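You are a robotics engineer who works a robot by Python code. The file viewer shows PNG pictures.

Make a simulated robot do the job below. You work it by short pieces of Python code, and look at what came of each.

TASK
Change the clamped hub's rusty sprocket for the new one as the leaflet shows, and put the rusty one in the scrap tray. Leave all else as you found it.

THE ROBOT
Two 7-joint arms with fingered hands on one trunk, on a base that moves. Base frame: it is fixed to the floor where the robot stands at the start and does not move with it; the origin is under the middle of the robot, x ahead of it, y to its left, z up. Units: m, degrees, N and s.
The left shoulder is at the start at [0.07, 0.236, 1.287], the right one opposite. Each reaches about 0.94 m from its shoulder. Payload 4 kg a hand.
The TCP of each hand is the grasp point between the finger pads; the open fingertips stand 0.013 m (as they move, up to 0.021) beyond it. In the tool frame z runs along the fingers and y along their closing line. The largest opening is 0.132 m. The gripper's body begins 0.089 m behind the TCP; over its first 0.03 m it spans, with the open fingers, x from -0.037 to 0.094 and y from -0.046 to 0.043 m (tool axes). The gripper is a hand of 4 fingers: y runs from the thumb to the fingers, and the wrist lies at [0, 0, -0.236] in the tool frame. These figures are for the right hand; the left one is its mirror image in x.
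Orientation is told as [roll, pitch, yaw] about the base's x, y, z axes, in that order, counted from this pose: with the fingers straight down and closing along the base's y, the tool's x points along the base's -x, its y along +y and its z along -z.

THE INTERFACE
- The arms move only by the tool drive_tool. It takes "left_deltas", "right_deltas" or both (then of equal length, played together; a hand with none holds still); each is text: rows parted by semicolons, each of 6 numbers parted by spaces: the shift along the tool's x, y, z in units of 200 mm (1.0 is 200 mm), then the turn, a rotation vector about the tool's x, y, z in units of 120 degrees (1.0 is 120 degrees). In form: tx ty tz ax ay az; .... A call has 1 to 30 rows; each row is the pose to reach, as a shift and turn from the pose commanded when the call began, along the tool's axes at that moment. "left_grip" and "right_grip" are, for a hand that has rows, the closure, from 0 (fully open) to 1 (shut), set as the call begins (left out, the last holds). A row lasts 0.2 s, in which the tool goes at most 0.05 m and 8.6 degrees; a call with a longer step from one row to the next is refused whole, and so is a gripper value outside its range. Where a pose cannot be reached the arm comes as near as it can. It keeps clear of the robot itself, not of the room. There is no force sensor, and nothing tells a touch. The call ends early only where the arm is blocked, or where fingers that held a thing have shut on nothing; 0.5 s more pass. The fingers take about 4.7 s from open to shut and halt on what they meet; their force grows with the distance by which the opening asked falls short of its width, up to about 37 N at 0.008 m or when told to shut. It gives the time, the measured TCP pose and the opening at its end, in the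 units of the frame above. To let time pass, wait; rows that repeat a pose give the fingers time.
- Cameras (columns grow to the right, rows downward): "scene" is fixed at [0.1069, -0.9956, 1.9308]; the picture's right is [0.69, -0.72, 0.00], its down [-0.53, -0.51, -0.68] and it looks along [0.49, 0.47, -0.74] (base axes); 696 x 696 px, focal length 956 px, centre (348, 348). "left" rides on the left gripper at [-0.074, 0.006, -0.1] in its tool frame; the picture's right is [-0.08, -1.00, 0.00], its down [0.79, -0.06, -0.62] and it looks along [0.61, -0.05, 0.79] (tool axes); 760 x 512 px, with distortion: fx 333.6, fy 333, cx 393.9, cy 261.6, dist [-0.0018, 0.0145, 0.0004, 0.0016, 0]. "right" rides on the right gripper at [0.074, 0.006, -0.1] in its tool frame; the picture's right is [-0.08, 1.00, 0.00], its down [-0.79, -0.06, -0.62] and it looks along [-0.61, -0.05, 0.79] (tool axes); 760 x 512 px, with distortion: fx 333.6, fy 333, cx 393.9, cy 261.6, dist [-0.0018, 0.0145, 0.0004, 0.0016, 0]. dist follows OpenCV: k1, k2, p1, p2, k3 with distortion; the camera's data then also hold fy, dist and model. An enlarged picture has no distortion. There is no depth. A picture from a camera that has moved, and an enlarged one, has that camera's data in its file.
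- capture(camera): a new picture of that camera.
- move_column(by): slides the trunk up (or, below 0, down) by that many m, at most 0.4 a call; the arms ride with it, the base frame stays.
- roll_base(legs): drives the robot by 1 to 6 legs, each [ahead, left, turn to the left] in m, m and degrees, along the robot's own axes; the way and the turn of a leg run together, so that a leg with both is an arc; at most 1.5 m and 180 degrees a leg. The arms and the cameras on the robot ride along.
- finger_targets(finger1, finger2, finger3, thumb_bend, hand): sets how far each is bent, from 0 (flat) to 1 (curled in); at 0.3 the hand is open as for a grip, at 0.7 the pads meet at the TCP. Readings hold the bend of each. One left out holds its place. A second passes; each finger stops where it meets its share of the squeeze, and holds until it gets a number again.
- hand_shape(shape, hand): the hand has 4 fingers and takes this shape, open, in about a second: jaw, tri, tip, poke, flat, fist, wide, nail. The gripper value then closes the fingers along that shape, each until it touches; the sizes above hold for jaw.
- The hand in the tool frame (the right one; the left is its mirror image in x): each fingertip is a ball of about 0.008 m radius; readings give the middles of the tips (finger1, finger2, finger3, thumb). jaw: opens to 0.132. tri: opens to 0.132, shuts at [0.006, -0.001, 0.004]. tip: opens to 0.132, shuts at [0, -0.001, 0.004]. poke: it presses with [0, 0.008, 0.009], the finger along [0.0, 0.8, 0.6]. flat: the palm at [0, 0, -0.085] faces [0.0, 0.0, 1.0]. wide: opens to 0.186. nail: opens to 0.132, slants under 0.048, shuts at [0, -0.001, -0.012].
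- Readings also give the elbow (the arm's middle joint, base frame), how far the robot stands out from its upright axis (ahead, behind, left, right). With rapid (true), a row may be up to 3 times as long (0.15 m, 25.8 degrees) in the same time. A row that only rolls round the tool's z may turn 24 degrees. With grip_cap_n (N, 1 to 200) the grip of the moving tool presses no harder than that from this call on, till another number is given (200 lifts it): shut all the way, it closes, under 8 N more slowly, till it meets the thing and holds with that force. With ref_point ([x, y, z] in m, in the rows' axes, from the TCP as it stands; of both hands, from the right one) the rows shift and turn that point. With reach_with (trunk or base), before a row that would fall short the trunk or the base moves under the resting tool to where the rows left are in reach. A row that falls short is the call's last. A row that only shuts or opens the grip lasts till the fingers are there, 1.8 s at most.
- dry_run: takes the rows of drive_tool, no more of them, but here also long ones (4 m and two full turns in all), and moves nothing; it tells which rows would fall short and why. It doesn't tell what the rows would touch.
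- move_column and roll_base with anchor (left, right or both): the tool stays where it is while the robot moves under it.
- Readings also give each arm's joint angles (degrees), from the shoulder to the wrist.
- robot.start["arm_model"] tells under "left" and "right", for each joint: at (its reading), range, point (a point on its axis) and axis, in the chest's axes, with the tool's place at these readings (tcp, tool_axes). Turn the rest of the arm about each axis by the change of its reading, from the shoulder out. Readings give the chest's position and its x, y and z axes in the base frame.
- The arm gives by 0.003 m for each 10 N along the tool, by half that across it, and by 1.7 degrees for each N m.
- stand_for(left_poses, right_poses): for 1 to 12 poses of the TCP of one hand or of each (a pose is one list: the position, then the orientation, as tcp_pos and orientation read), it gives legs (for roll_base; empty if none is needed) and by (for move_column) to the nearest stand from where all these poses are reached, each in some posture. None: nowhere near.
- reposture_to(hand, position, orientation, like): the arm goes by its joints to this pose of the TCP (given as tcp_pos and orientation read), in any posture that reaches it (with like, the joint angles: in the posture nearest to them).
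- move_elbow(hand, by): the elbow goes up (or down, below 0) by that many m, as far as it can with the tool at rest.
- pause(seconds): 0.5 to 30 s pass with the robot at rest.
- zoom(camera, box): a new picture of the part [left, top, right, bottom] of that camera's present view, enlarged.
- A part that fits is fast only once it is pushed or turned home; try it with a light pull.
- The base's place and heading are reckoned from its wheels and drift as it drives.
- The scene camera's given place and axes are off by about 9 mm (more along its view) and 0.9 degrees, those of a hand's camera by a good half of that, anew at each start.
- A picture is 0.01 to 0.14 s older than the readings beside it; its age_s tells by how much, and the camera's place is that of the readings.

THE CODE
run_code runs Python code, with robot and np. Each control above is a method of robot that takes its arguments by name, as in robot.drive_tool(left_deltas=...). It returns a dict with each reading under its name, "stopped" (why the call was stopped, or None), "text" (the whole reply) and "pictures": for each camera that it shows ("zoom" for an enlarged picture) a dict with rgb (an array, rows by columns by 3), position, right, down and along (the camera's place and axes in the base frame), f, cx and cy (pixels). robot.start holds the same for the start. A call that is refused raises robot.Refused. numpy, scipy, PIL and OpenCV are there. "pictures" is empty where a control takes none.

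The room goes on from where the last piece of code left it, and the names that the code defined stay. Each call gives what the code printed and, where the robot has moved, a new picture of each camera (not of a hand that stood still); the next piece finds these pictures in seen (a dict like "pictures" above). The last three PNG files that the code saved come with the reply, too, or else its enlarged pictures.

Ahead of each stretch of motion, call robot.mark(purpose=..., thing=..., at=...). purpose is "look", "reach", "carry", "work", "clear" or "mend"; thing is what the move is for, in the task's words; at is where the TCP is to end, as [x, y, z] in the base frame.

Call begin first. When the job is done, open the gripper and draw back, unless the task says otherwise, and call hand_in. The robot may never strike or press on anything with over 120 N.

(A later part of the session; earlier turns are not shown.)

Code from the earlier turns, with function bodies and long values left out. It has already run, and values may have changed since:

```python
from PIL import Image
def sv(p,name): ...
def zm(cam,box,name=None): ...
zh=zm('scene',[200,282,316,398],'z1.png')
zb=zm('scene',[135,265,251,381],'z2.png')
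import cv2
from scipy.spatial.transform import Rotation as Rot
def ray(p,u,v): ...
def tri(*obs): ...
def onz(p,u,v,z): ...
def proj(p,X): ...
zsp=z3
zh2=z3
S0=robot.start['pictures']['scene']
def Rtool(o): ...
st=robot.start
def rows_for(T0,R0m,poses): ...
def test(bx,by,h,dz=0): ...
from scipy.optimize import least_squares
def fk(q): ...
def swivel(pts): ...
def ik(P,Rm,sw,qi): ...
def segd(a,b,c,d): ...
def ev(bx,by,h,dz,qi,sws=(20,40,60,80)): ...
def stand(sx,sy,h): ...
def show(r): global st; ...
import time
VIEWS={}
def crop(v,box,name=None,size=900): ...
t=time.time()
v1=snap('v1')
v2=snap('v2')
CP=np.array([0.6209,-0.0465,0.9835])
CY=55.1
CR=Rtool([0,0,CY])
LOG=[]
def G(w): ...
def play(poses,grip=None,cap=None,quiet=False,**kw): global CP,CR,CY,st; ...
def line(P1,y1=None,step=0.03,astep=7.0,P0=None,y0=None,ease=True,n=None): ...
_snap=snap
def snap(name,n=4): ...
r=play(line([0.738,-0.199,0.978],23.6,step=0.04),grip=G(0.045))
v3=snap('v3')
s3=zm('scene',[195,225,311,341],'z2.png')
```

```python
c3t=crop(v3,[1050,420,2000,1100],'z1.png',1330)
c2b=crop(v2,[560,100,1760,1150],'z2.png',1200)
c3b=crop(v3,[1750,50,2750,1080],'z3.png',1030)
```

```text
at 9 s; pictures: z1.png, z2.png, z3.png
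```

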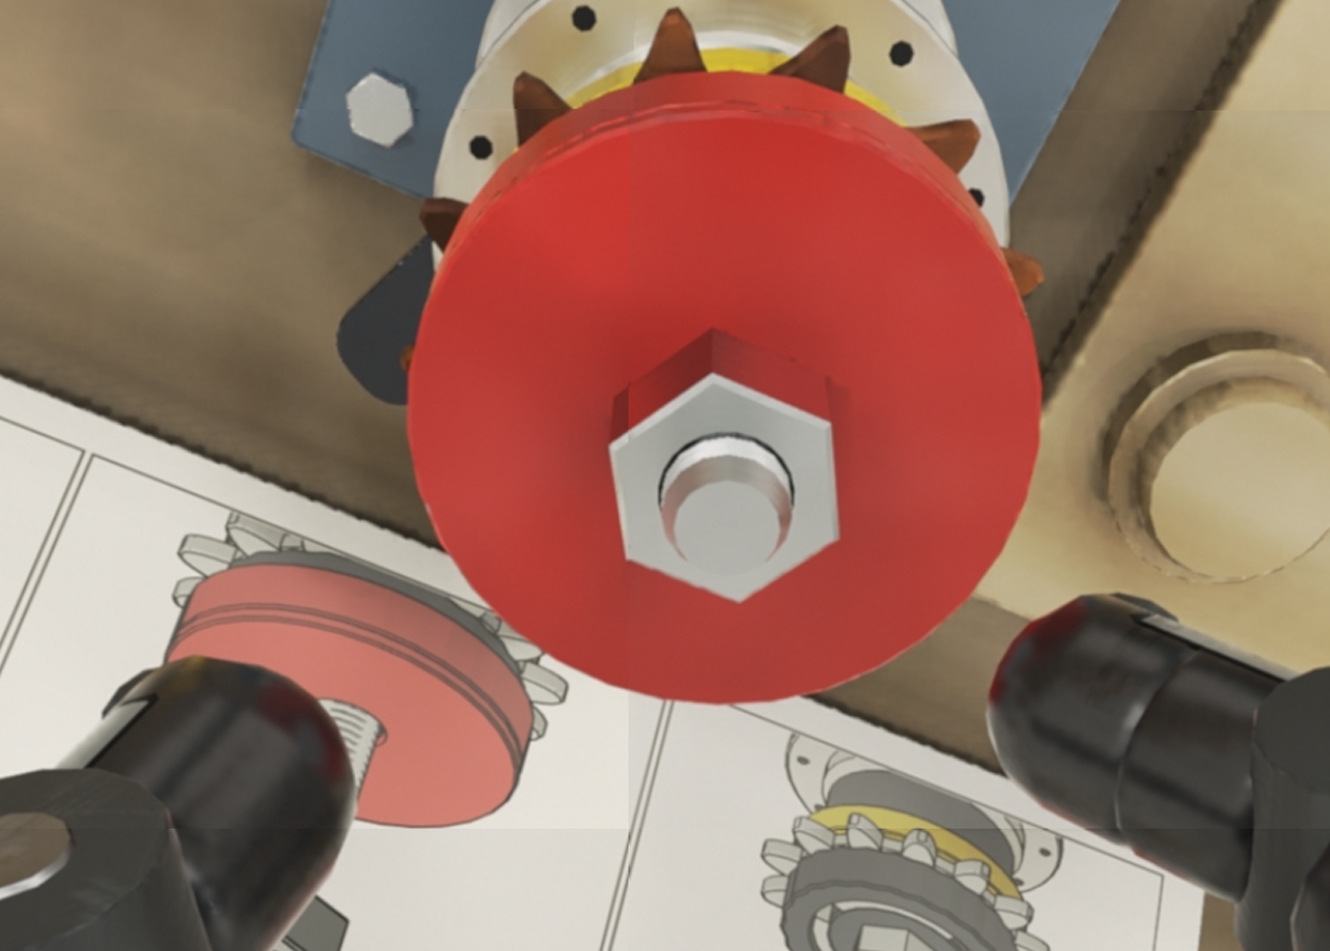

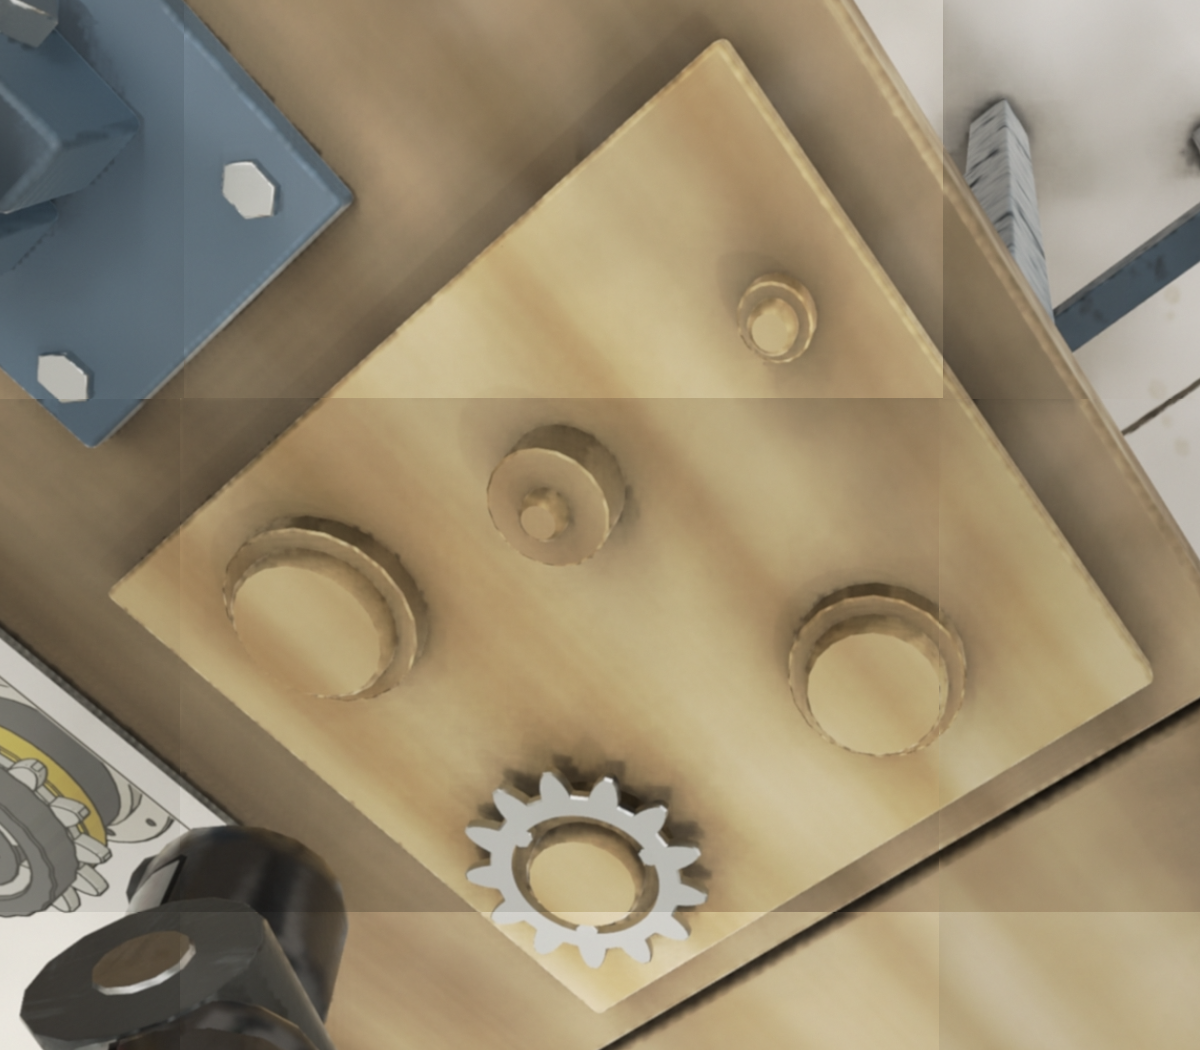

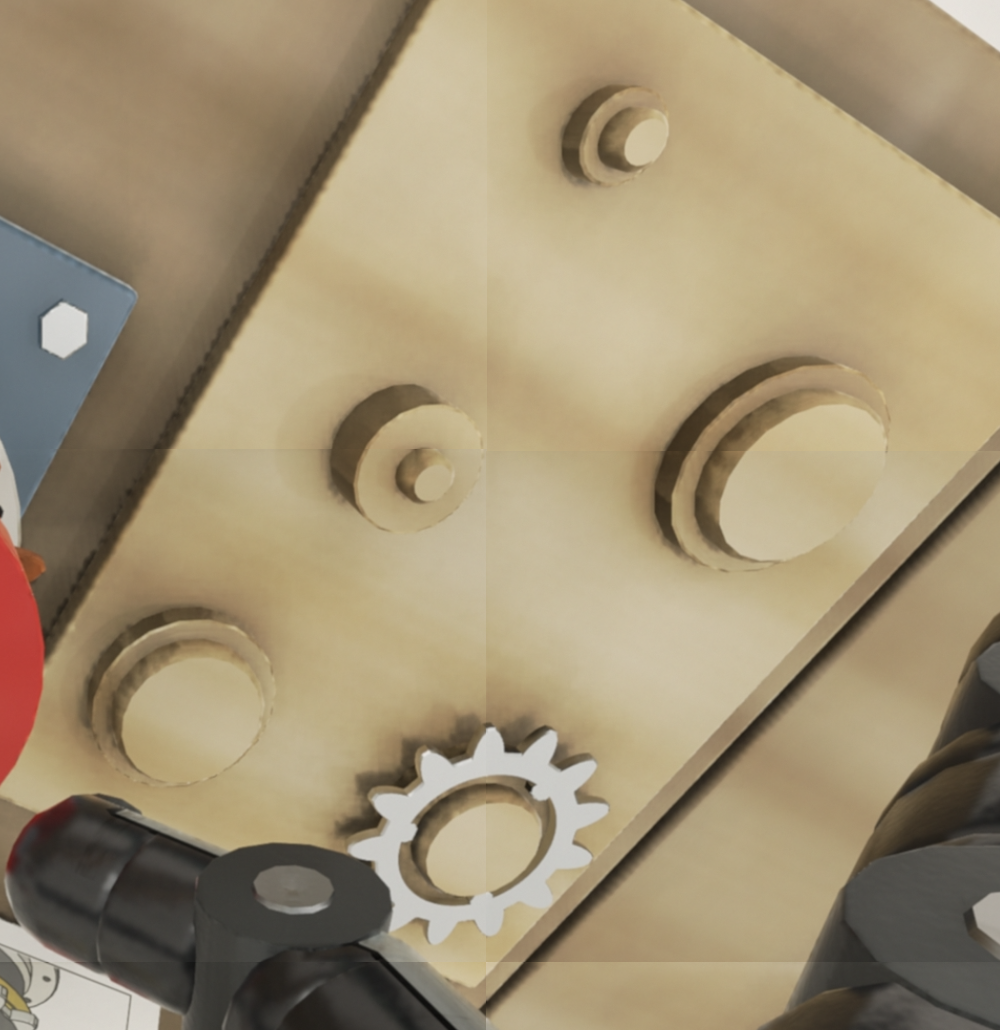

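```python
c1=crop(v1,[200,0,1800,1000],None,1200);c2=crop(v2,[0,0,3040,2048],None,1200);c3=crop(v3,[500,0,2600,1500],None,1200)
def axes(p): return np.stack([p['right'],p['down'],p['along']],1)
# nominal hand-eye
hs=[]
for v in (v1,v2,v3):
    Rm_=Rtool(v['o']);hs.append((Rm_.T@(v['position']-v['T']),Rm_.T@axes(v)));print(hs[-1][0],Rot.from_matrix(hs[-1][1]).as_rotvec(degrees=True))
HT0=np.mean([h[0] for h in hs],0);HR0=Rot.from_matrix([h[1] for h in hs]).mean().as_matrix()
SR0=Rot.from_matrix(axes(S0)).as_matrix();ST0=np.array(S0['position'])
OBS=[]
def ob(name,view,p,u,v,sig=1.5):
    e=0.5 if view=='S' else 0
    OBS.append((name,view,(u+e-p['cx'])/p['f'],(v+e-p['cy'])/p['f'],sig/p['f']))
for n,l in dict(
 B1=[('v1',c1,619,151),('v2',c2b,248,190),('v3',c3b,65,330),('S',zh,182,455)],
 B4=[('v1',c1,509,257),('v2',c2b,63,378)],
 B2=[('v3',c3,527,103),('S',zh,358,630)],
 B3=[('v3',c3t,379,110),('S',zh,538,519)],
 axle=[('v1',c1,180,146),('v3',c3t,727,527),('S',zh2,311,150)],
 nutpeg=[('v1',c1,897,224),('v2',c2b,772,331),('v3',c3b,645,143),('S',zb,206,495)],
 cappeg=[('v1',c1,769,331),('v2',c2b,540,520),('v3',c3b,433,482),('S',zb,385,368)],
 ringA=[('v1',c1,948,440),('v2',c2b,877,693),('v3',c3b,803,482),('S',zb,157,293)],
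 ringB=[('v1',c1,636,400),('v2',c2b,309,630),('v3',c3b,192,720)],
 sprpeg=[('v2',c2b,583,882),('v3',c3b,484,849),('S',zsp,324,324)],
 t0=[('v1',c1,782,616),('v2',c2b,593,966),('v3',c3b,492,934),('S',zsp,352,199)],
 t3=[('v1',c1,714,557),('v2',c2b,468,876),('v3',c3b,350,851),('S',zsp,539,331)],
 t8=[('v1',c1,828,513),('v2',c2b,665,810),('v3',c3b,595,763),('S',zsp,167,452)],
 n0=[('v3',c3t,714,374),('S',zh2,279,238),('v1',c1,242,138)],
 n1=[('v3',c3t,830,422),('S',zh2,231,195),('v1',c1,242,184)],
 n2=[('v3',c3t,839,540),('S',zh2,268,139),('v1',c1,200,188)],
 n3=[('v3',c3t,739,602),('S',zh2,347,129),('v1',c1,157,146)],
 n4=[('v3',c3t,626,558),('S',zh2,396,172),('v1',c1,155,97)],
 n5=[('v3',c3t,610,444),('S',zh2,361,226),('v1',c1,197,94)],
 ).items():
    for view,p,u,v in l: ob(n,view,p,u,v,3 if p is zh2 or p is zsp else 1.5)
TIPOBS=[]
def tipob(view,cam,idx,p,u,v,sig):
    TIPOBS.append((view,cam,idx,(u-p['cx'])/p['f'],(v-p['cy'])/p['f'],sig/p['f']))
def ballfit(p,pts):
    D=np.array([[(u-p['cx'])/p['f'],(v-p['cy'])/p['f'],1] for u,v in pts]);D/=np.linalg.norm(D,axis=1)[:,None]
    n=np.linalg.lstsq(D,np.ones(len(D)),rcond=None)[0];a=np.arccos(1/np.linalg.norm(n))
    return p['cx']+p['f']*n[0]/n[2],p['cy']+p['f']*n[1]/n[2],a
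bf=ballfit(c3t,[(1090,594),(1035,620),(1003,657),(988,708),(1000,762),(1045,808)]);bt=ballfit(c3t,[(200,656),(260,666),(310,695),(343,738),(357,795),(345,845)])
print(bf,bt,bf[2]*131,bt[2]*133)
tipob('v3','H',1,c3t,bf[0],bf[1],9);tipob('v3','H',3,c3t,bt[0],bt[1],9)
tipob('v3','S',1,s3,259,333,3);tipob('v3','S',3,s3,496,397,3)
def rv(x): return Rot.from_rotvec(np.radians(x)).as_matrix()
PTS={}
def solve(verbose=True):
    global HT,HR,ST,SR,PTS,VC
    names=sorted({o[0] for o in OBS});vn=sorted({o[1] for o in OBS if o[1]!='S'}|{o[0] for o in TIPOBS})
    def cams(x):
        ht=HT0+x[0:3]/1000;hr=HR0@rv(x[3:6]);C={'S':(ST0+x[6:9]/1000,SR0@rv(x[9:12]))};Tl={}
        for i,n in enumerate(vn):
            d=x[12+6*i:18+6*i];v=VIEWS[n];P=v['CP']+d[:3]/1000;R=rv(d[3:])@v['CR'];Tl[n]=(P,R);C[n]=(P+R@ht,R@hr)
        return ht,hr,C,Tl
    k=12+6*len(vn);x0=np.zeros(k+3*len(names));C=cams(x0)[2]
    for i,n in enumerate(names):
        A=np.zeros((3,3));b=np.zeros(3)
        for o in OBS:
            if o[0]==n:
                d=C[o[1]][1]@[o[2],o[3],1];d/=np.linalg.norm(d);M=np.eye(3)-np.outer(d,d);A+=M;b+=M@C[o[1]][0]
        x0[k+3*i:k+3*i+3]=np.linalg.solve(A,b)*1000
    ix={n:i for i,n in enumerate(names)};oi=np.array([ix[o[0]] for o in OBS]);oxy=np.array([o[2:5] for o in OBS])
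    def f(x):
        ht,hr,C,Tl=cams(x);X=x[k:].reshape(-1,3)/1000
        Pc=np.array([C[o[1]][0] for o in OBS]);Rc=np.array([C[o[1]][1] for o in OBS])
        c=np.einsum('nij,ni->nj',Rc,X[oi]-Pc);res=list(((c[:,:2]/c[:,2:]-oxy[:,:2])/oxy[:,2:]).ravel())
        for view,cam,idx,a,b,s in TIPOBS:
            P,R=Tl[view];Xw=P+R@VIEWS[view]['tips'][idx];cc=C['S' if cam=='S' else view];c=cc[1].T@(Xw-cc[0]);res+=[(c[0]/c[2]-a)/s,(c[1]/c[2]-b)/s]
        res+=list(x[0:3]/3.5)+list(x[3:6]/0.35)+list(x[6:9]/8)+list(x[9:12]/0.6)
        for i,n in enumerate(vn):
            d=x[12+6*i:18+6*i];v=VIEWS[n]
            res+=list(d[:3]/0.6)+list(d[3:]/0.2)+list((Tl[n][0]-v['T'])*1000/0.4)+list(Rot.from_matrix(Tl[n][1]@Rtool(v['o']).T).as_rotvec(degrees=True)/0.07)
        z=[X[ix[n]][2] for n in ('B1','B2','B3','B4')];res+=list((np.array(z)-np.mean(z))*1000/0.1)
        return np.array(res)
    s=least_squares(f,x0,loss='soft_l1',f_scale=2)
    x=s.x;HT,HR,VC,Tl=cams(x);ST,SR=VC['S'];PTS={n:x[k+3*i:k+3*i+3]/1000 for i,n in enumerate(names)}
    cov=np.sqrt(np.diag(np.linalg.inv(s.jac.T@s.jac)))
    print('hand',x[:6],'+-',cov[:6]);print('scene',x[6:12])
    for i,n in enumerate(vn):print(n,x[12+6*i:18+6*i])
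    rr=s.fun[:2*len(OBS)].reshape(-1,2);print('rms',np.sqrt((rr**2).mean()),'tip res',s.fun[2*len(OBS):2*len(OBS)+2*len(TIPOBS)].round(1))
    for o,r_ in zip(OBS,rr):
        if np.abs(r_).max()>2.5 and not o[0].startswith('_'):print('  big',o[:2],r_)
    if verbose:
        for i,n in enumerate(names):
            if not n.startswith('_'):print(n,PTS[n],cov[k+3*i:k+3*i+3].round(1))
solve()
```

```text
[ 0.0725  0.0057 -0.1015] [-28.7959 -31.1818  90.5525]
[ 0.0726  0.0056 -0.1016] [-28.8145 -31.2212  90.5769]
[ 0.0729  0.0054 -0.1021] [-28.7672 -31.1899  90.6473]
(np.float64(1104.6777237495219), np.float64(709.7741219374369), np.float64(0.060123446443976464)) (np.float64(215.80323215645126), np.float64(794.4945339374165), np.float64(0.07066855439511276)) 7.876171484160917 9.398917734549997
hand [ 0.6558  3.4257 -2.0385 -0.2452  0.1806  0.6902] +- [0.8105 0.4755 0.9241 0.1873 0.1489 0.1301]
scene [ 5.9417  3.7886 12.4583 -0.4771 -0.3457 -0.7835]
v1 [ 0.0698  0.4746 -0.5767  0.0323  0.0617  0.0642]
v2 [ 0.0094 -0.5335  0.4764  0.0463  0.0869  0.0745]
v3 [-0.2985 -0.5702  0.499   0.0112  0.2672  0.0269]
rms 7.026930883230616 tip res [ 0.1  0.3  0.3 -0.3  0.5  0.3 -0.1 -0.9]
  big ('t3', 'v3') [ 1.3463 30.3108]
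  big ('t8', 'v3') [-18.3714 -19.6389]
  big ('t8', 'S') [-3.7269 -4.4827]
  big ('n0', 'v3') [3.6627 0.8722]
  big ('n0', 'S') [11.735 18.208]
  big ('n0', 'v1') [ -1.6133 -12.0739]
  big ('n1', 'v1') [  0.6575 -29.8177]
  big ('n2', 'v1') [25.2144 -3.6077]
  big ('n3', 'S') [-13.053  -13.7118]
  big ('n3', 'v1') [0.6065 7.9031]
  big ('n4', 'v1') [-1.0348 30.5835]
  big ('n5', 'v1') [-27.8692   2.602 ]
B1 [ 0.7046 -0.1575  0.8084] [0.9 0.8 1.5]
B2 [ 0.6973 -0.2353  0.8084] [0.9 0.8 1.5]
B3 [ 0.7552 -0.2408  0.8084] [1.1 0.8 1.5]
B4 [ 0.7627 -0.163   0.8084] [1.1 0.9 1.5]
axle [ 0.7293 -0.1989  0.9557] [0.8 0.6 1.2]
cappeg [ 0.7032 -0.086   0.8287] [0.9 0.9 1.5]
n0 [ 0.7266 -0.2003  0.9346] [1.  0.7 1.7]
n1 [ 0.7218 -0.1931  0.9491] [0.8 0.6 1.2]
n2 [ 0.7301 -0.1894  0.9507] [0.9 0.7 1.4]
n3 [ 0.7305 -0.1979  0.9642] [0.9 0.7 1.3]
n4 [ 0.7367 -0.2048  0.9509] [0.8 0.6 1.2]
n5 [ 0.7283 -0.2086  0.9498] [0.8 0.6 1.3]
nutpeg [ 0.6456 -0.0801  0.8194] [0.8 0.9 1.6]
ringA [ 0.6818 -0.0134  0.8205] [1.  1.1 1.7]
ringB [ 0.7637 -0.102   0.8213] [1.1 0.9 1.6]
sprpeg [ 0.7713 -0.0224  0.8214] [1.3 1.2 1.7]
t0 [ 0.7929 -0.0026  0.8178] [1.4 1.3 1.7]
t3 [ 0.7948 -0.0405  0.8159] [1.4 1.1 1.7]
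t8 [ 0.7407 -0.023   0.8214] [1.7 1.3 2.7]
at 9 s; pictures: none, as the robot has not moved
```

```python
OBS[:]=[o for o in OBS if not ((o[0] in ('n0','n1','n2','n3','n4','n5') and o[1]=='v1') or (o[0] in('t3','t8') and o[1]=='v3'))]
for n,(u,v) in dict(n0=(197,94),n1=(242,138),n2=(242,184),n3=(200,188),n4=(157,146),n5=(155,97)).items(): ob(n,'v1',c1,u,v)
ob('t8','v3',c3b,554,731)
for n,l in dict(
 L1=[('v1',c1,368,578),('v2',c2,148,416),('v3',c3,666,709)],
 L2=[('v1',c1,158,594),('v3',c3,556,812)],
 L3=[('v1',c1,585,563),('v3',c3t,1163,876)],
 L4=[('v1',c1,534,525),('v3',c3t,1045,852),('v2',c2b,152,823)],
 h1=[('v1',c1,430,157),('v2',c2,123,135)],
 h2=[('v1',c1,410,87),('v2',c2,95,64),('v3',c3t,974,198)],
 h3=[('v1',c1,355,24),('v3',c3t,901,54),('S',zh2,145,552)],
 h4=[('v3',c3,620,232),('S',zh2,222,625)],
 h5=[('v3',c3t,584,18),('S',zh2,347,648)],
 h6=[('v3',c3t,481,147),('S',zh2,472,611)],
 ).items():
    for view,p,u,v in l: ob(n,view,p,u,v,3 if p is zh2 or p is zsp else 1.5)
solve()
def cal(p,view=None):
    q=dict(p)
    if view is None and 'CP' not in p: P,R=ST,SR
    elif view is not None: P,R=VC[view]
    else:
        Rm=Rtool(p['o']);P=(p['T']*0.7+p['CP']*0.3)+Rm@HT;R=Rm@HR
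    q.update(position=P,right=R[:,0],down=R[:,1],along=R[:,2])
    if 'CP' not in p:q['cx']-=.5;q['cy']-=.5
    return q
N=np.array([PTS['n%d'%i] for i in range(6)]);print(N.mean(0),np.degrees(np.arctan2(*(N-N.mean(0))[:,1::-1].T)))
print('nut bottom',tri((cal(c3t,'v3'),714,328),(cal(zh2),285,292),(cal(c1,'v1'),268,135)))
```

```text
hand [ 1.3037  3.0238 -2.785  -0.3227  0.4135  0.6501] +- [0.7775 0.4721 0.9222 0.1803 0.1436 0.1301]
scene [10.6768 -2.6115  8.4595 -0.3456 -0.6731 -0.7009]
v1 [ 0.1474  0.4074 -0.6986  0.048   0.0427  0.0254]
v2 [-0.0016 -0.3661  0.4195  0.0299  0.1183  0.1239]
v3 [-0.3733 -0.6792  0.6495  0.0107  0.2526  0.015 ]
rms 5.278403947471703 tip res [-0.4  0.2  0.5 -0.5  0.3  0.2 -0.4 -1.2]
  big ('h2', 'v1') [-0.9656 37.289 ]
  big ('h2', 'v2') [-0.5887 41.7204]
  big ('h3', 'v1') [ 1.5477 23.6634]
  big ('h3', 'v3') [-3.2765 -0.8907]
  big ('h3', 'S') [ -6.7751 -29.9881]
B1 [ 0.7043 -0.1569  0.8087] [0.9 0.8 1.5]
B2 [ 0.697  -0.2351  0.8087] [0.9 0.8 1.5]
B3 [ 0.755  -0.2404  0.8087] [1.1 0.7 1.5]
B4 [ 0.7624 -0.1622  0.8087] [1.1 0.8 1.5]
L1 [ 0.8729 -0.1256  0.8679] [1.8 1.  1.8]
L2 [ 0.8931 -0.1639  0.9125] [2.  1.  1.9]
L3 [ 0.8435 -0.0724  0.8092] [1.7 1.2 2.1]
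L4 [ 0.8436 -0.097   0.8121] [1.5 1.  1.7]
axle [ 0.7296 -0.1988  0.9553] [0.8 0.7 1.2]
cappeg [ 0.7027 -0.0854  0.8293] [0.9 0.9 1.5]
h1 [ 0.7158 -0.1763  0.8979] [1.5 1.  2.5]
h2 [ 0.7133 -0.1794  0.9067] [0.8 0.7 1.3]
h3 [ 0.7014 -0.1931  0.9189] [0.8 0.7 1.6]
h4 [ 0.7045 -0.2045  0.8966] [0.8 0.7 1.5]
h5 [ 0.7126 -0.2181  0.8967] [0.8 0.6 1.4]
h6 [ 0.727  -0.2243  0.8968] [0.8 0.6 1.4]
n0 [ 0.7205 -0.2028  0.9497] [0.7 0.6 1.2]
n1 [ 0.7216 -0.1931  0.9491] [0.7 0.6 1.2]
n2 [ 0.7308 -0.1889  0.9491] [0.8 0.7 1.2]
n3 [ 0.7385 -0.1946  0.9493] [0.8 0.7 1.2]
n4 [ 0.7376 -0.2045  0.9493] [0.8 0.7 1.2]
n5 [ 0.7284 -0.2086  0.9497] [0.8 0.6 1.2]
nutpeg [ 0.6449 -0.0798  0.8204] [0.8 0.9 1.6]
ringA [ 0.6809 -0.013   0.8217] [1.  1.1 1.7]
ringB [ 0.7633 -0.1011  0.8215] [1.1 0.9 1.6]
sprpeg [ 0.7707 -0.0214  0.822 ] [1.3 1.2 1.7]
t0 [ 0.7922 -0.0016  0.8184] [1.4 1.2 1.7]
t3 [ 0.7943 -0.0393  0.8169] [1.4 1.1 1.7]
t8 [ 0.742  -0.0215  0.8174] [1.2 1.1 1.7]
[ 0.7296 -0.1988  0.9494] [-155.6994  144.7214   83.1437   24.6677  -35.5585  -96.6841]
nut bottom (array([ 0.7253, -0.1978,  0.9316]), [0.004, 0.0018, 0.0026])
at 9 s; pictures: none, as the robot has not moved
```

```python
OBS[:]=[o for o in OBS if not (o[0] in ('h1','h2','h3') and o[1] in('v1','v2'))]
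ob('h2','v1',c1,430,157);ob('h2','v2',c2,123,135);ob('h3','v1',c1,410,87);ob('h3','v2',c2,95,64);ob('h4','v1',c1,355,24)
solve()
N=np.array([PTS['n%d'%i] for i in range(6)]);HUB=(N.mean(0)[:2]+PTS['axle'][:2])/2;print('HUB',HUB)
def oncyl(p,u,v,c,r):
    o,d=ray(p,u,v);a=d[:2]@d[:2];b=2*d[:2]@(o[:2]-c);cc=(o[:2]-c)@(o[:2]-c)-r*r
    t=(-b-np.sqrt(max(b*b-4*a*cc,0)))/2/a;X=o+t*d;return round(X[2],4),round(np.degrees(np.arctan2(X[1]-c[1],X[0]-c[0])),1)
Z=cal(zh2);C3=cal(c3t,'v3');C1=cal(c1,'v1')
print('nut bottom',oncyl(Z,285,292,HUB,.0098),oncyl(C3,714,328,HUB,.0098),oncyl(C1,268,135,HUB,.0098))
def circfit(obs,x0):
    def f(x): return [(np.linalg.norm(onz(p,u,v,x[2])[:2]-x[:2])-x[3])*1000 for p,u,v in obs]
    s=least_squares(f,x0);return s.x,np.abs(s.fun).max()
print('cap top',circfit([(C3,725,704),(C3,409,400),(C3,1041,395),(C3,930,635),(C3,500,620),(Z,320,88),(Z,100,250),(Z,540,235),(Z,170,132),(Z,470,127),(C1,97,62),(C1,283,261),(C1,150,192)],[*HUB,.94,.026]))
print('cap bottom',oncyl(Z,330,462,HUB,.0263),oncyl(C3,730,71,HUB,.0263))
for n,a in dict(a=[(C3,675,12),(Z,357,522)],b=[(C3,840,30),(Z,243,515),(C1,333,39)],c=[(C3,976,126),(Z,146,468),(C1,377,103)],d=[(C3,1043,275),(Z,95,395),(C1,398,166)],e=[(C3,520,77),(Z,463,485)]).items():
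    X,e=tri(*a);print('tooth',n,X,e,np.linalg.norm(X[:2]-HUB),np.degrees(np.arctan2(*(X[:2]-HUB)[::-1])))
def circ(c,z,r,n=72):
    a=np.linspace(0,2*np.pi,n,endpoint=False);return np.c_[c[0]+r*np.cos(a),c[1]+r*np.sin(a),np.full(n,z)]
def draw(p,sets,name):
    im=p['rgb'].copy();cols=[(0,255,0),(0,200,255),(255,0,255),(0,0,255),(255,255,0)]
    for i,X in enumerate(sets):
        for u,v in proj(p,X):
            if abs(u)<5000 and abs(v)<5000: cv2.circle(im,(int(round(u*8)),int(round(v*8))),9,cols[i%5],-1,cv2.LINE_AA,3)
    Image.fromarray(im).save(name)
ZB=cal(zb);C2B=cal(c2b,'v2');C3B=cal(c3b,'v3')
print('cap pedestal',circfit([(ZB,346,388),(ZB,434,386),(ZB,390,421),(ZB,390,355),(C3B,354,478),(C3B,402,533),(C3B,438,403),(C3B,484,455),(C2B,488,497),(C2B,609,512),(C2B,535,447),(C2B,560,566)],[*PTS['cappeg'],.011]))
print('nut pedestal',circfit([(ZB,183,512),(ZB,238,512),(ZB,211,532),(C3B,579,150),(C3B,610,185),(C3B,635,87),(C2B,738,322),(C2B,813,326),(C2B,772,286),(C2B,780,363)],[*PTS['nutpeg'],.007]))
print('ringA pedestal',circfit([(ZB,89,318),(ZB,237,308),(ZB,165,367),(C3B,672,500),(C3B,745,571),(C3B,815,364),(C3B,890,425),(C2B,789,672),(C2B,966,680),(C2B,875,597),(C2B,880,756)],[*PTS['ringA'],.02]))
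print('ringA top',circfit([(ZB,101,295),(ZB,213,291),(ZB,158,332),(ZB,158,255),(C3B,720,512),(C3B,770,561),(C3B,835,403),(C3B,886,445),(C2B,808,690),(C2B,946,695),(C2B,875,633)],[*PTS['ringA'],.015]))
print('board corner',tri((ZB,238,657),(C2B,723,42),(C1,871,72)))
```

```text
hand [ 1.1666  3.1409 -2.7322 -0.2722  0.3373  0.6812] +- [0.7738 0.4662 0.9174 0.1769 0.1386 0.1293]
scene [ 9.6207 -0.1438  9.5991 -0.4    -0.5738 -0.7348]
v1 [ 0.1039  0.361  -0.5879  0.0436  0.0573  0.0426]
v2 [ 0.0422 -0.3914  0.3223  0.0368  0.1045  0.1079]
v3 [-0.3717 -0.6098  0.6296  0.0063  0.2548  0.0156]
rms 0.7744980873318553 tip res [-0.3  0.2  0.5 -0.4  0.4  0.2 -0.3 -1.1]
  big ('h3', 'v2') [-0.0489  8.8143]
B1 [ 0.7042 -0.1572  0.8089] [0.9 0.8 1.5]
B2 [ 0.6969 -0.2352  0.8088] [0.9 0.8 1.5]
B3 [ 0.7549 -0.2406  0.8089] [1.  0.7 1.5]
B4 [ 0.7622 -0.1626  0.8088] [1.1 0.8 1.5]
L1 [ 0.8724 -0.1261  0.8682] [1.7 1.  1.8]
L2 [ 0.8924 -0.1644  0.9129] [2.  1.  1.8]
L3 [ 0.8431 -0.0731  0.8096] [1.6 1.2 2.1]
L4 [ 0.8432 -0.0976  0.8124] [1.4 1.  1.6]
axle [ 0.7292 -0.1989  0.9558] [0.8 0.7 1.2]
cappeg [ 0.7026 -0.0857  0.8294] [0.9 0.9 1.5]
h2 [ 0.7161 -0.177   0.8969] [0.8 0.7 1.3]
h3 [ 0.7059 -0.1889  0.8967] [0.7 0.7 1.3]
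h4 [ 0.7045 -0.2045  0.8966] [0.8 0.7 1.3]
h5 [ 0.7125 -0.2181  0.8968] [0.8 0.6 1.4]
h6 [ 0.7269 -0.2243  0.8969] [0.8 0.7 1.4]
n0 [ 0.7202 -0.2029  0.9503] [0.7 0.6 1.2]
n1 [ 0.7213 -0.1932  0.9497] [0.7 0.6 1.2]
n2 [ 0.7305 -0.1891  0.9497] [0.8 0.7 1.2]
n3 [ 0.7382 -0.1948  0.9499] [0.8 0.7 1.2]
n4 [ 0.7373 -0.2046  0.9499] [0.8 0.7 1.2]
n5 [ 0.7281 -0.2087  0.9503] [0.8 0.6 1.2]
nutpeg [ 0.6449 -0.0801  0.8204] [0.8 0.9 1.6]
ringA [ 0.681  -0.0133  0.8217] [1.  1.1 1.7]
ringB [ 0.7632 -0.1016  0.8218] [1.1 0.9 1.6]
sprpeg [ 0.7707 -0.0219  0.8221] [1.3 1.2 1.7]
t0 [ 0.7921 -0.0022  0.8185] [1.4 1.2 1.7]
t3 [ 0.7942 -0.0399  0.817 ] [1.4 1.1 1.7]
t8 [ 0.742  -0.022   0.8175] [1.2 1.1 1.7]
HUB [ 0.7292 -0.1989]
nut bottom (np.float64(0.941), np.float64(-156.0)) (np.float64(0.9412), np.float64(-156.1)) (np.float64(0.9401), np.float64(142.6))
cap top (array([ 0.7291, -0.1988,  0.9403,  0.0259]), np.float64(0.48065832583898616))
cap bottom (np.float64(0.9298), np.float64(-130.7)) (np.float64(0.9311), np.float64(-162.3))
tooth a [ 0.7113 -0.214   0.9134] [0.0063, 0.0063] 0.023431780753149552 -140.0653478498398
tooth b [ 0.7061 -0.2008  0.9109] [0.0049, 0.0048, 0.0012] 0.02320308929547838 -175.31318468235844
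tooth c [ 0.7077 -0.1864  0.9111] [0.0038, 0.0025, 0.0022] 0.024929637369743754 149.9046247988168
tooth d [ 0.7143 -0.175   0.9135] [0.0033, 0.0044, 0.003] 0.028177165860319795 122.03994216295324
tooth e [ 0.7191 -0.2247  0.9207] [0.0066, 0.0066] 0.027707054625756514 -111.40251391504488
cap pedestal (array([ 0.703 , -0.0856,  0.8216,  0.012 ]), np.float64(0.4460549543508253))
nut pedestal (array([ 0.6453, -0.08  ,  0.813 ,  0.0071]), np.float64(0.6309339116856898))
ringA pedestal (array([ 0.6817, -0.0128,  0.813 ,  0.02  ]), np.float64(0.5417990543995777))
ringA top (array([ 0.6815, -0.0125,  0.8208,  0.015 ]), np.float64(0.2990515840294635))
board corner (array([ 0.6223, -0.1177,  0.8034]), [0.0006, 0.0006, 0.0001])
at 9 s; pictures: none, as the robot has not moved
```

```python
def ty(y): return np.array([-np.sin(np.radians(y)),np.cos(np.radians(y))])
def look(name,box=(270,130,510,292),sbox=(215,268,295,348),save=True):
    p=zm('right',list(box));v=dict(p);v['cx']-=.5;v['cy']-=.5
    v.update(T=np.array(st['right_tcp_pos']),o=np.array(st['right_orientation']),tips=np.array(st['right_fingertips']),CP=CP.copy(),CR=CR.copy())
    VIEWS[name]=v;h=cal(v);s=cal(zm('scene',list(sbox)))
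    if save: sv(h,'z1.png');sv(s,'z2.png')
    return h,s
for n,a in dict(a=[(C3,675,12),(Z,243,515),(C1,333,39)],b=[(C3,840,30),(Z,146,468),(C1,333,39)],c=[(C3,976,126),(Z,95,395),(C1,377,103)],e=[(C3,520,77),(Z,357,522)]).items():
    X,e=tri(*a[:2]);print('tooth',n,X,e,np.linalg.norm(X[:2]-HUB),np.degrees(np.arctan2(*(X[:2]-HUB)[::-1])))
OFF=np.array([0.0003,0.0005])
xy=HUB+0.001*ty(24.1)+OFF
r=play(line([*xy,0.9545],24.1,step=0.008),grip=G(0.026))
h4,s4=look('v4')
```

```text
tooth a [ 0.7038 -0.2117  0.9217] [0.0001, 0.0001] 0.028526745089963695 -153.28498221484068
tooth b [ 0.7004 -0.1987  0.9228] [0.0001, 0.0001] 0.02889918473743363 179.5671225211303
tooth c [ 0.7038 -0.1854  0.923 ] [0.0, 0.0] 0.02883721953753479 152.09748835440607
tooth e [ 0.7125 -0.2223  0.9217] [0.0001, 0.0001] 0.028720588995683832 -125.63773084045799
t 10.0 stop None cmd [ 0.7291 -0.1975  0.9545] 24.1 err mm [-0.7  2.   2.7] [0.4, 0.0, 24.1] open 0.0255
   tips [[0.0231, 0.0998, -0.0097], [-0.0006, 0.0203, 0.0045], [-0.0233, 0.0995, -0.0099], [-0.0001, -0.0212, 0.0031]] bend [0.02, 0.63, 0.02, 0.62] q [9.7, 123.5, -17.3, 118.1, -68.1, 26.2, 56.2] chest [0.103, -0.1905, 1.1553]
at 10 s; pictures: scene, right, z1.png, z2.png
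```

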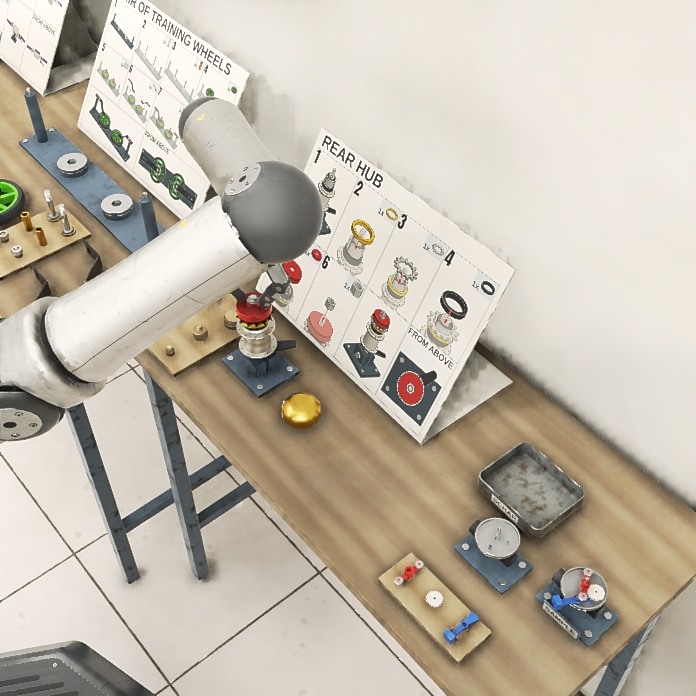

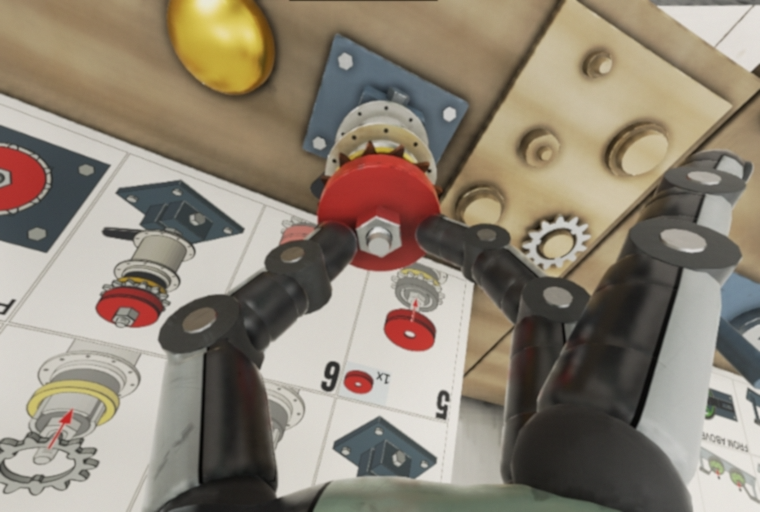

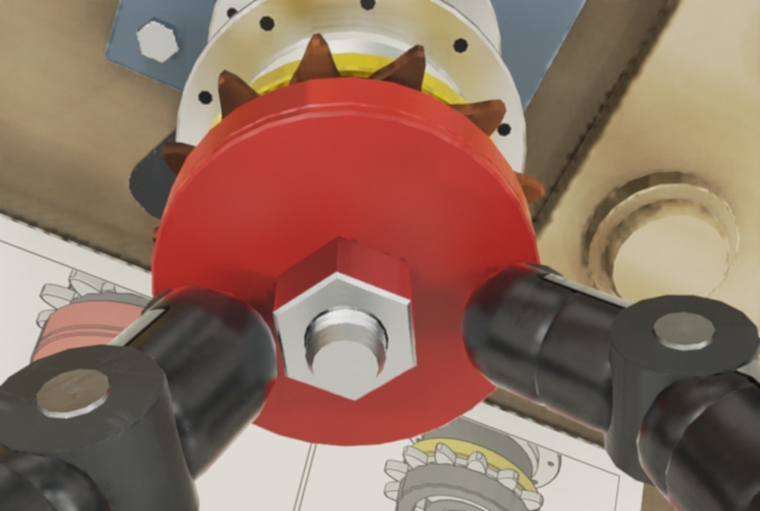

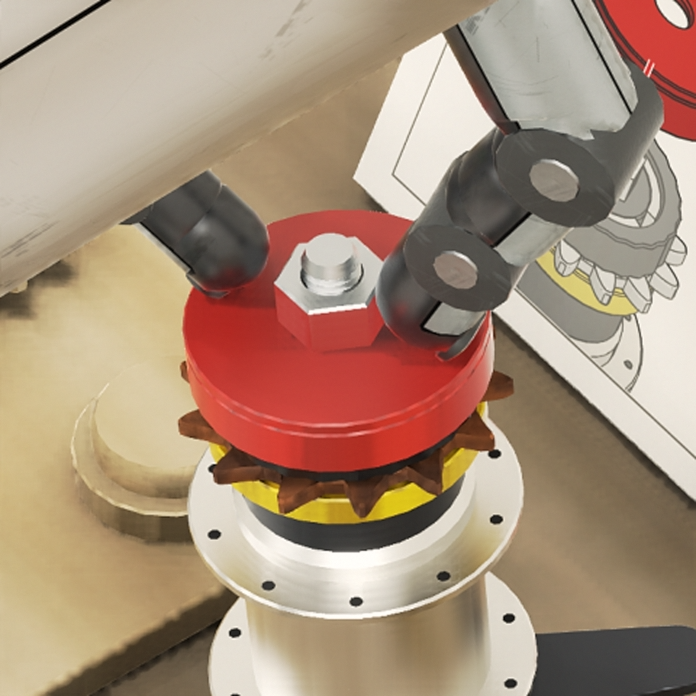

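```python
v4=VIEWS['v4']
for n,(u,v) in dict(n0=(339,272),n1=(411,304),n2=(415,367),n3=(356,400),n4=(286,376),n5=(275,314),axle=(346,364),B3=(156,41),h3=(461,46),h2=(504,130),h5=(267,24),h6=(206,98)).items(): ob(n,'v4',v4,u,v,1.0)
v4m=snap('v4m');c4=crop(v4m,[400,0,2800,1500],'z1.png',1400)
solve(False)
print(PTS['axle'],PTS['n0'])
s4b=cal(zm('scene',[228,282,286,326],'z2.png'))
print(ballfit(v4,[(525,264),(485,283),(467,308),(463,335),(475,368),(500,388)]),ballfit(v4,[(195,286),(240,299),(265,323),(276,355),(272,390)]))
h4=cal(v4,'v4');print(proj(h4,v4['T']+v4['tips']@Rtool(v4['o']).T))
```

```text
hand [ 1.3795  3.0015 -2.6471 -0.3493  0.3834  0.6209] +- [0.7724 0.465  0.9185 0.1759 0.1369 0.1229]
scene [10.08    0.6868  9.0903 -0.3901 -0.5747 -0.755 ]
v1 [ 0.0897  0.3178 -0.5894  0.0387  0.0652  0.0395]
v2 [ 0.0899 -0.3511  0.3811  0.0387  0.1006  0.1094]
v3 [-0.2246 -0.1662  0.804  -0.0041  0.2936 -0.0199]
v4 [-0.7192  0.732   1.4018  0.3455  0.1013  0.0391]
rms 0.8017256792080771 tip res [-0.2  0.3  0.6 -0.4  0.4  0.2 -0.2 -1. ]
  big ('h3', 'v2') [-0.076   8.9233]
[ 0.7293 -0.1986  0.9559] [ 0.7203 -0.2026  0.9505]
(np.float64(528.2500377038796), np.float64(329.930499016372), np.float64(0.061151762780507914)) (np.float64(198.9864059827166), np.float64(363.8107255048588), np.float64(0.07227521340985509))
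[[1380.1677  164.6997]
 [ 535.7364  343.2792]
 [1190.5225  513.8646]
 [ 203.1328  370.5433]]
at 10 s; pictures: z1.png, z2.png
```

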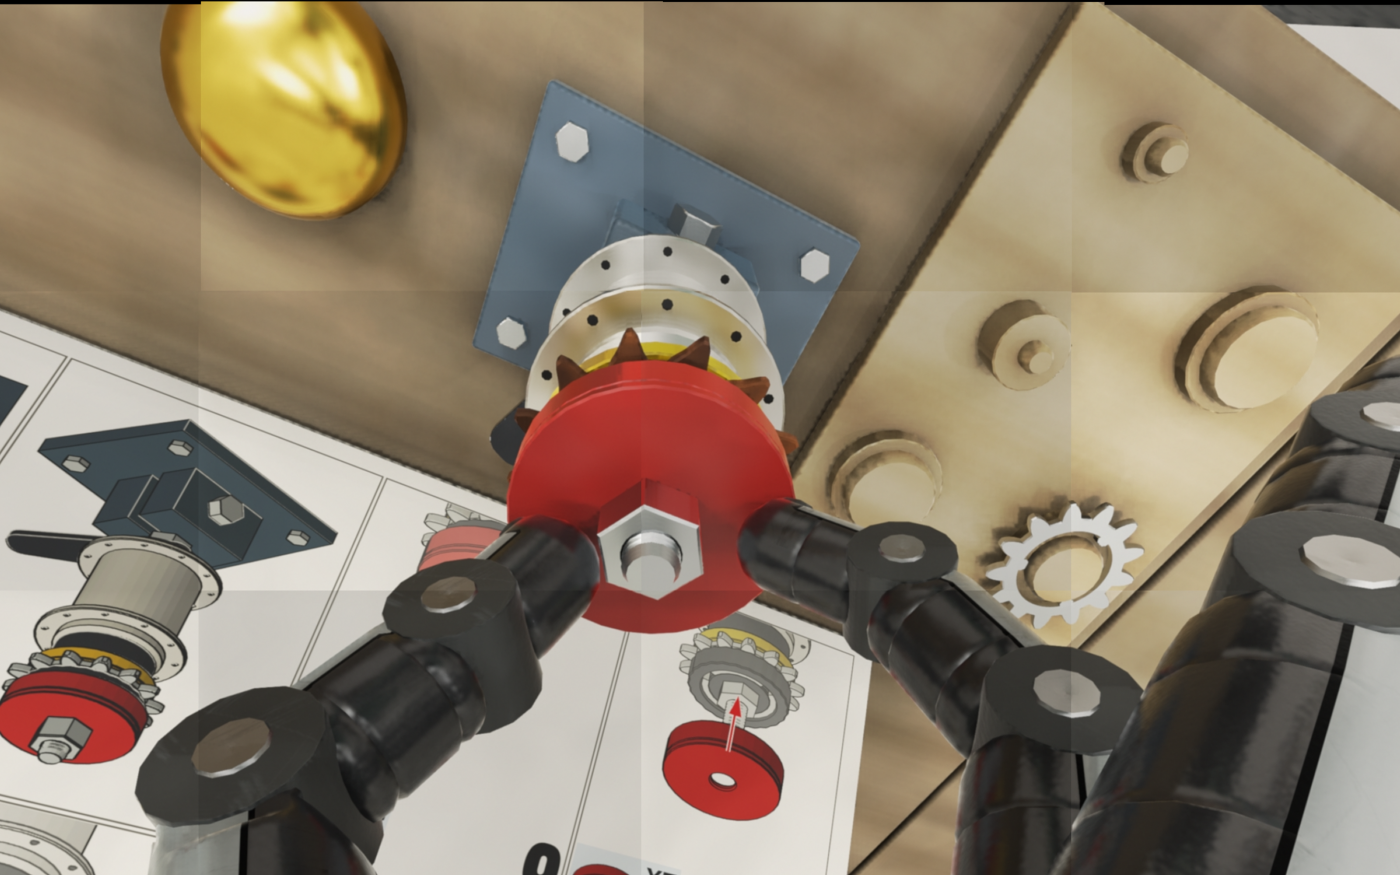

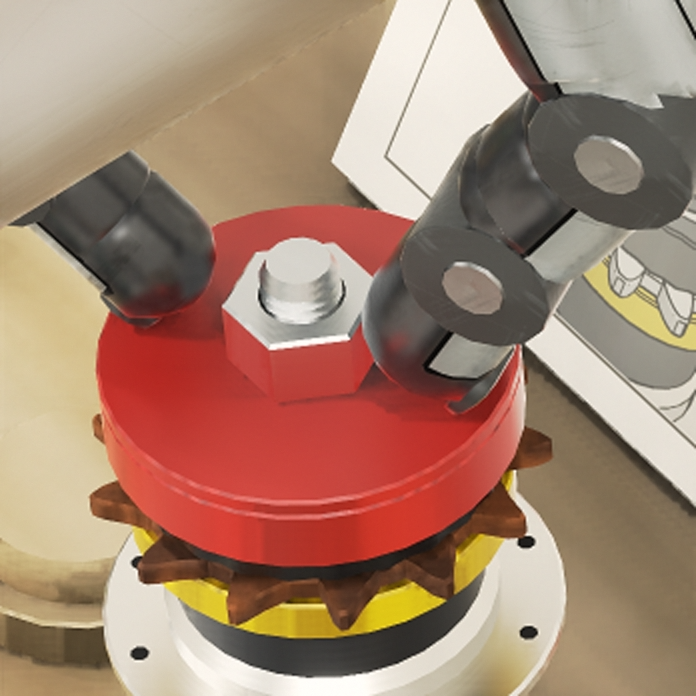

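```python
HUB=np.array([0.7293,-0.1986])
P=CP+np.r_[-0.0012*ty(24.1),0.0009]
r=play([(P,24.1)]*4,grip=1.0,cap=12)
h5,s5=look('v5')
```

```text
t 11.3 stop None cmd [ 0.7296 -0.1986  0.9554] 24.1 err mm [-0.6 -1.   0.7] [0.3, 0.0, 24.1] open 0.014
   tips [[0.0229, 0.0931, -0.0045], [0.0009, 0.013, 0.0055], [-0.0231, 0.0925, -0.0036], [0.0001, -0.0164, 0.0029]] bend [0.1, 0.67, 0.1, 0.66] q [9.9, 123.6, -17.6, 118.0, -68.2, 26.3, 56.0] chest [0.1034, -0.1907, 1.1552]
at 11 s; pictures: scene, right, z1.png, z2.png
```

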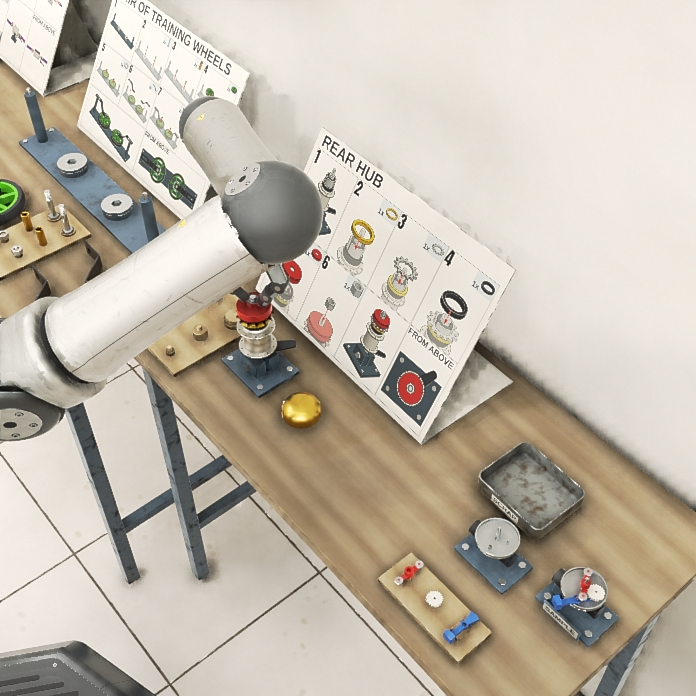

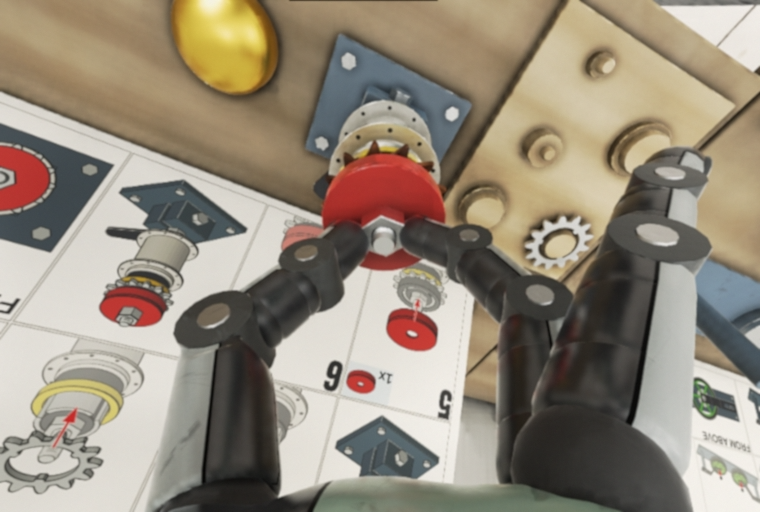

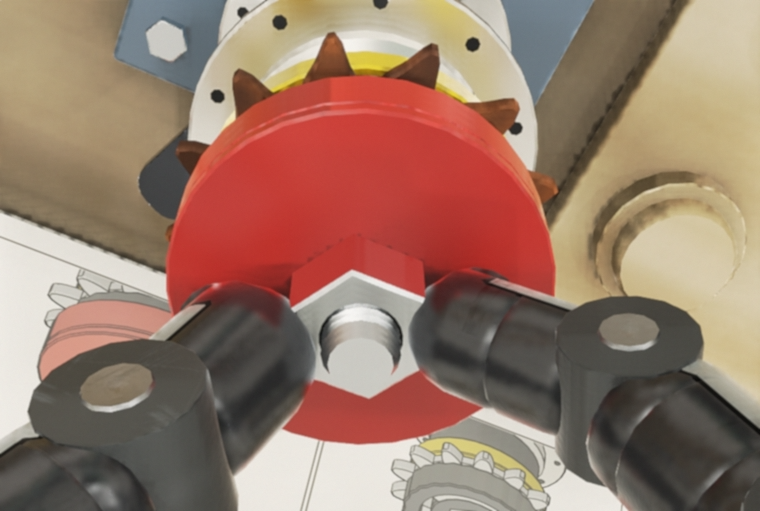

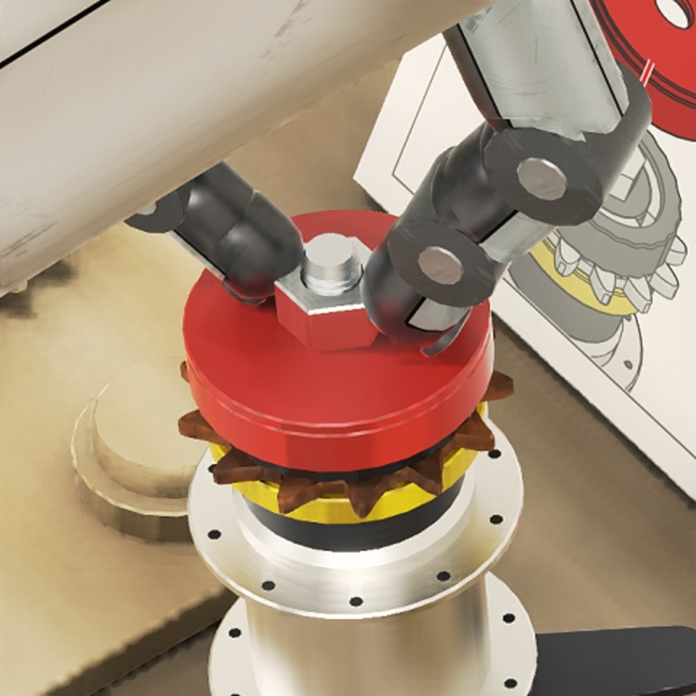

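```python
NUT_HUB=CP.copy()
robot.mark(purpose='work',thing='axle nut, pulled off the hub',at=list(CP+[0,0,0.025]))
r=play(line(CP+[0,0,0.005],n=3,ease=False))
h6,s6=look('v6')
```

```text
t 12.4 stop None cmd [ 0.7296 -0.1986  0.9604] 24.1 err mm [0.8 1.1 2.5] [0.3, 0.0, 24.3] open 0.0113
   tips [[0.0226, 0.0854, 0.0009], [0.0002, 0.0108, 0.0028], [-0.0232, 0.0839, 0.0004], [0.0005, -0.0123, 0.0017]] bend [0.19, 0.7, 0.19, 0.67] q [10.2, 124.1, -17.2, 117.7, -68.5, 27.1, 55.7] chest [0.1033, -0.1907, 1.1552]
at 12 s; pictures: scene, right, z1.png, z2.png
```

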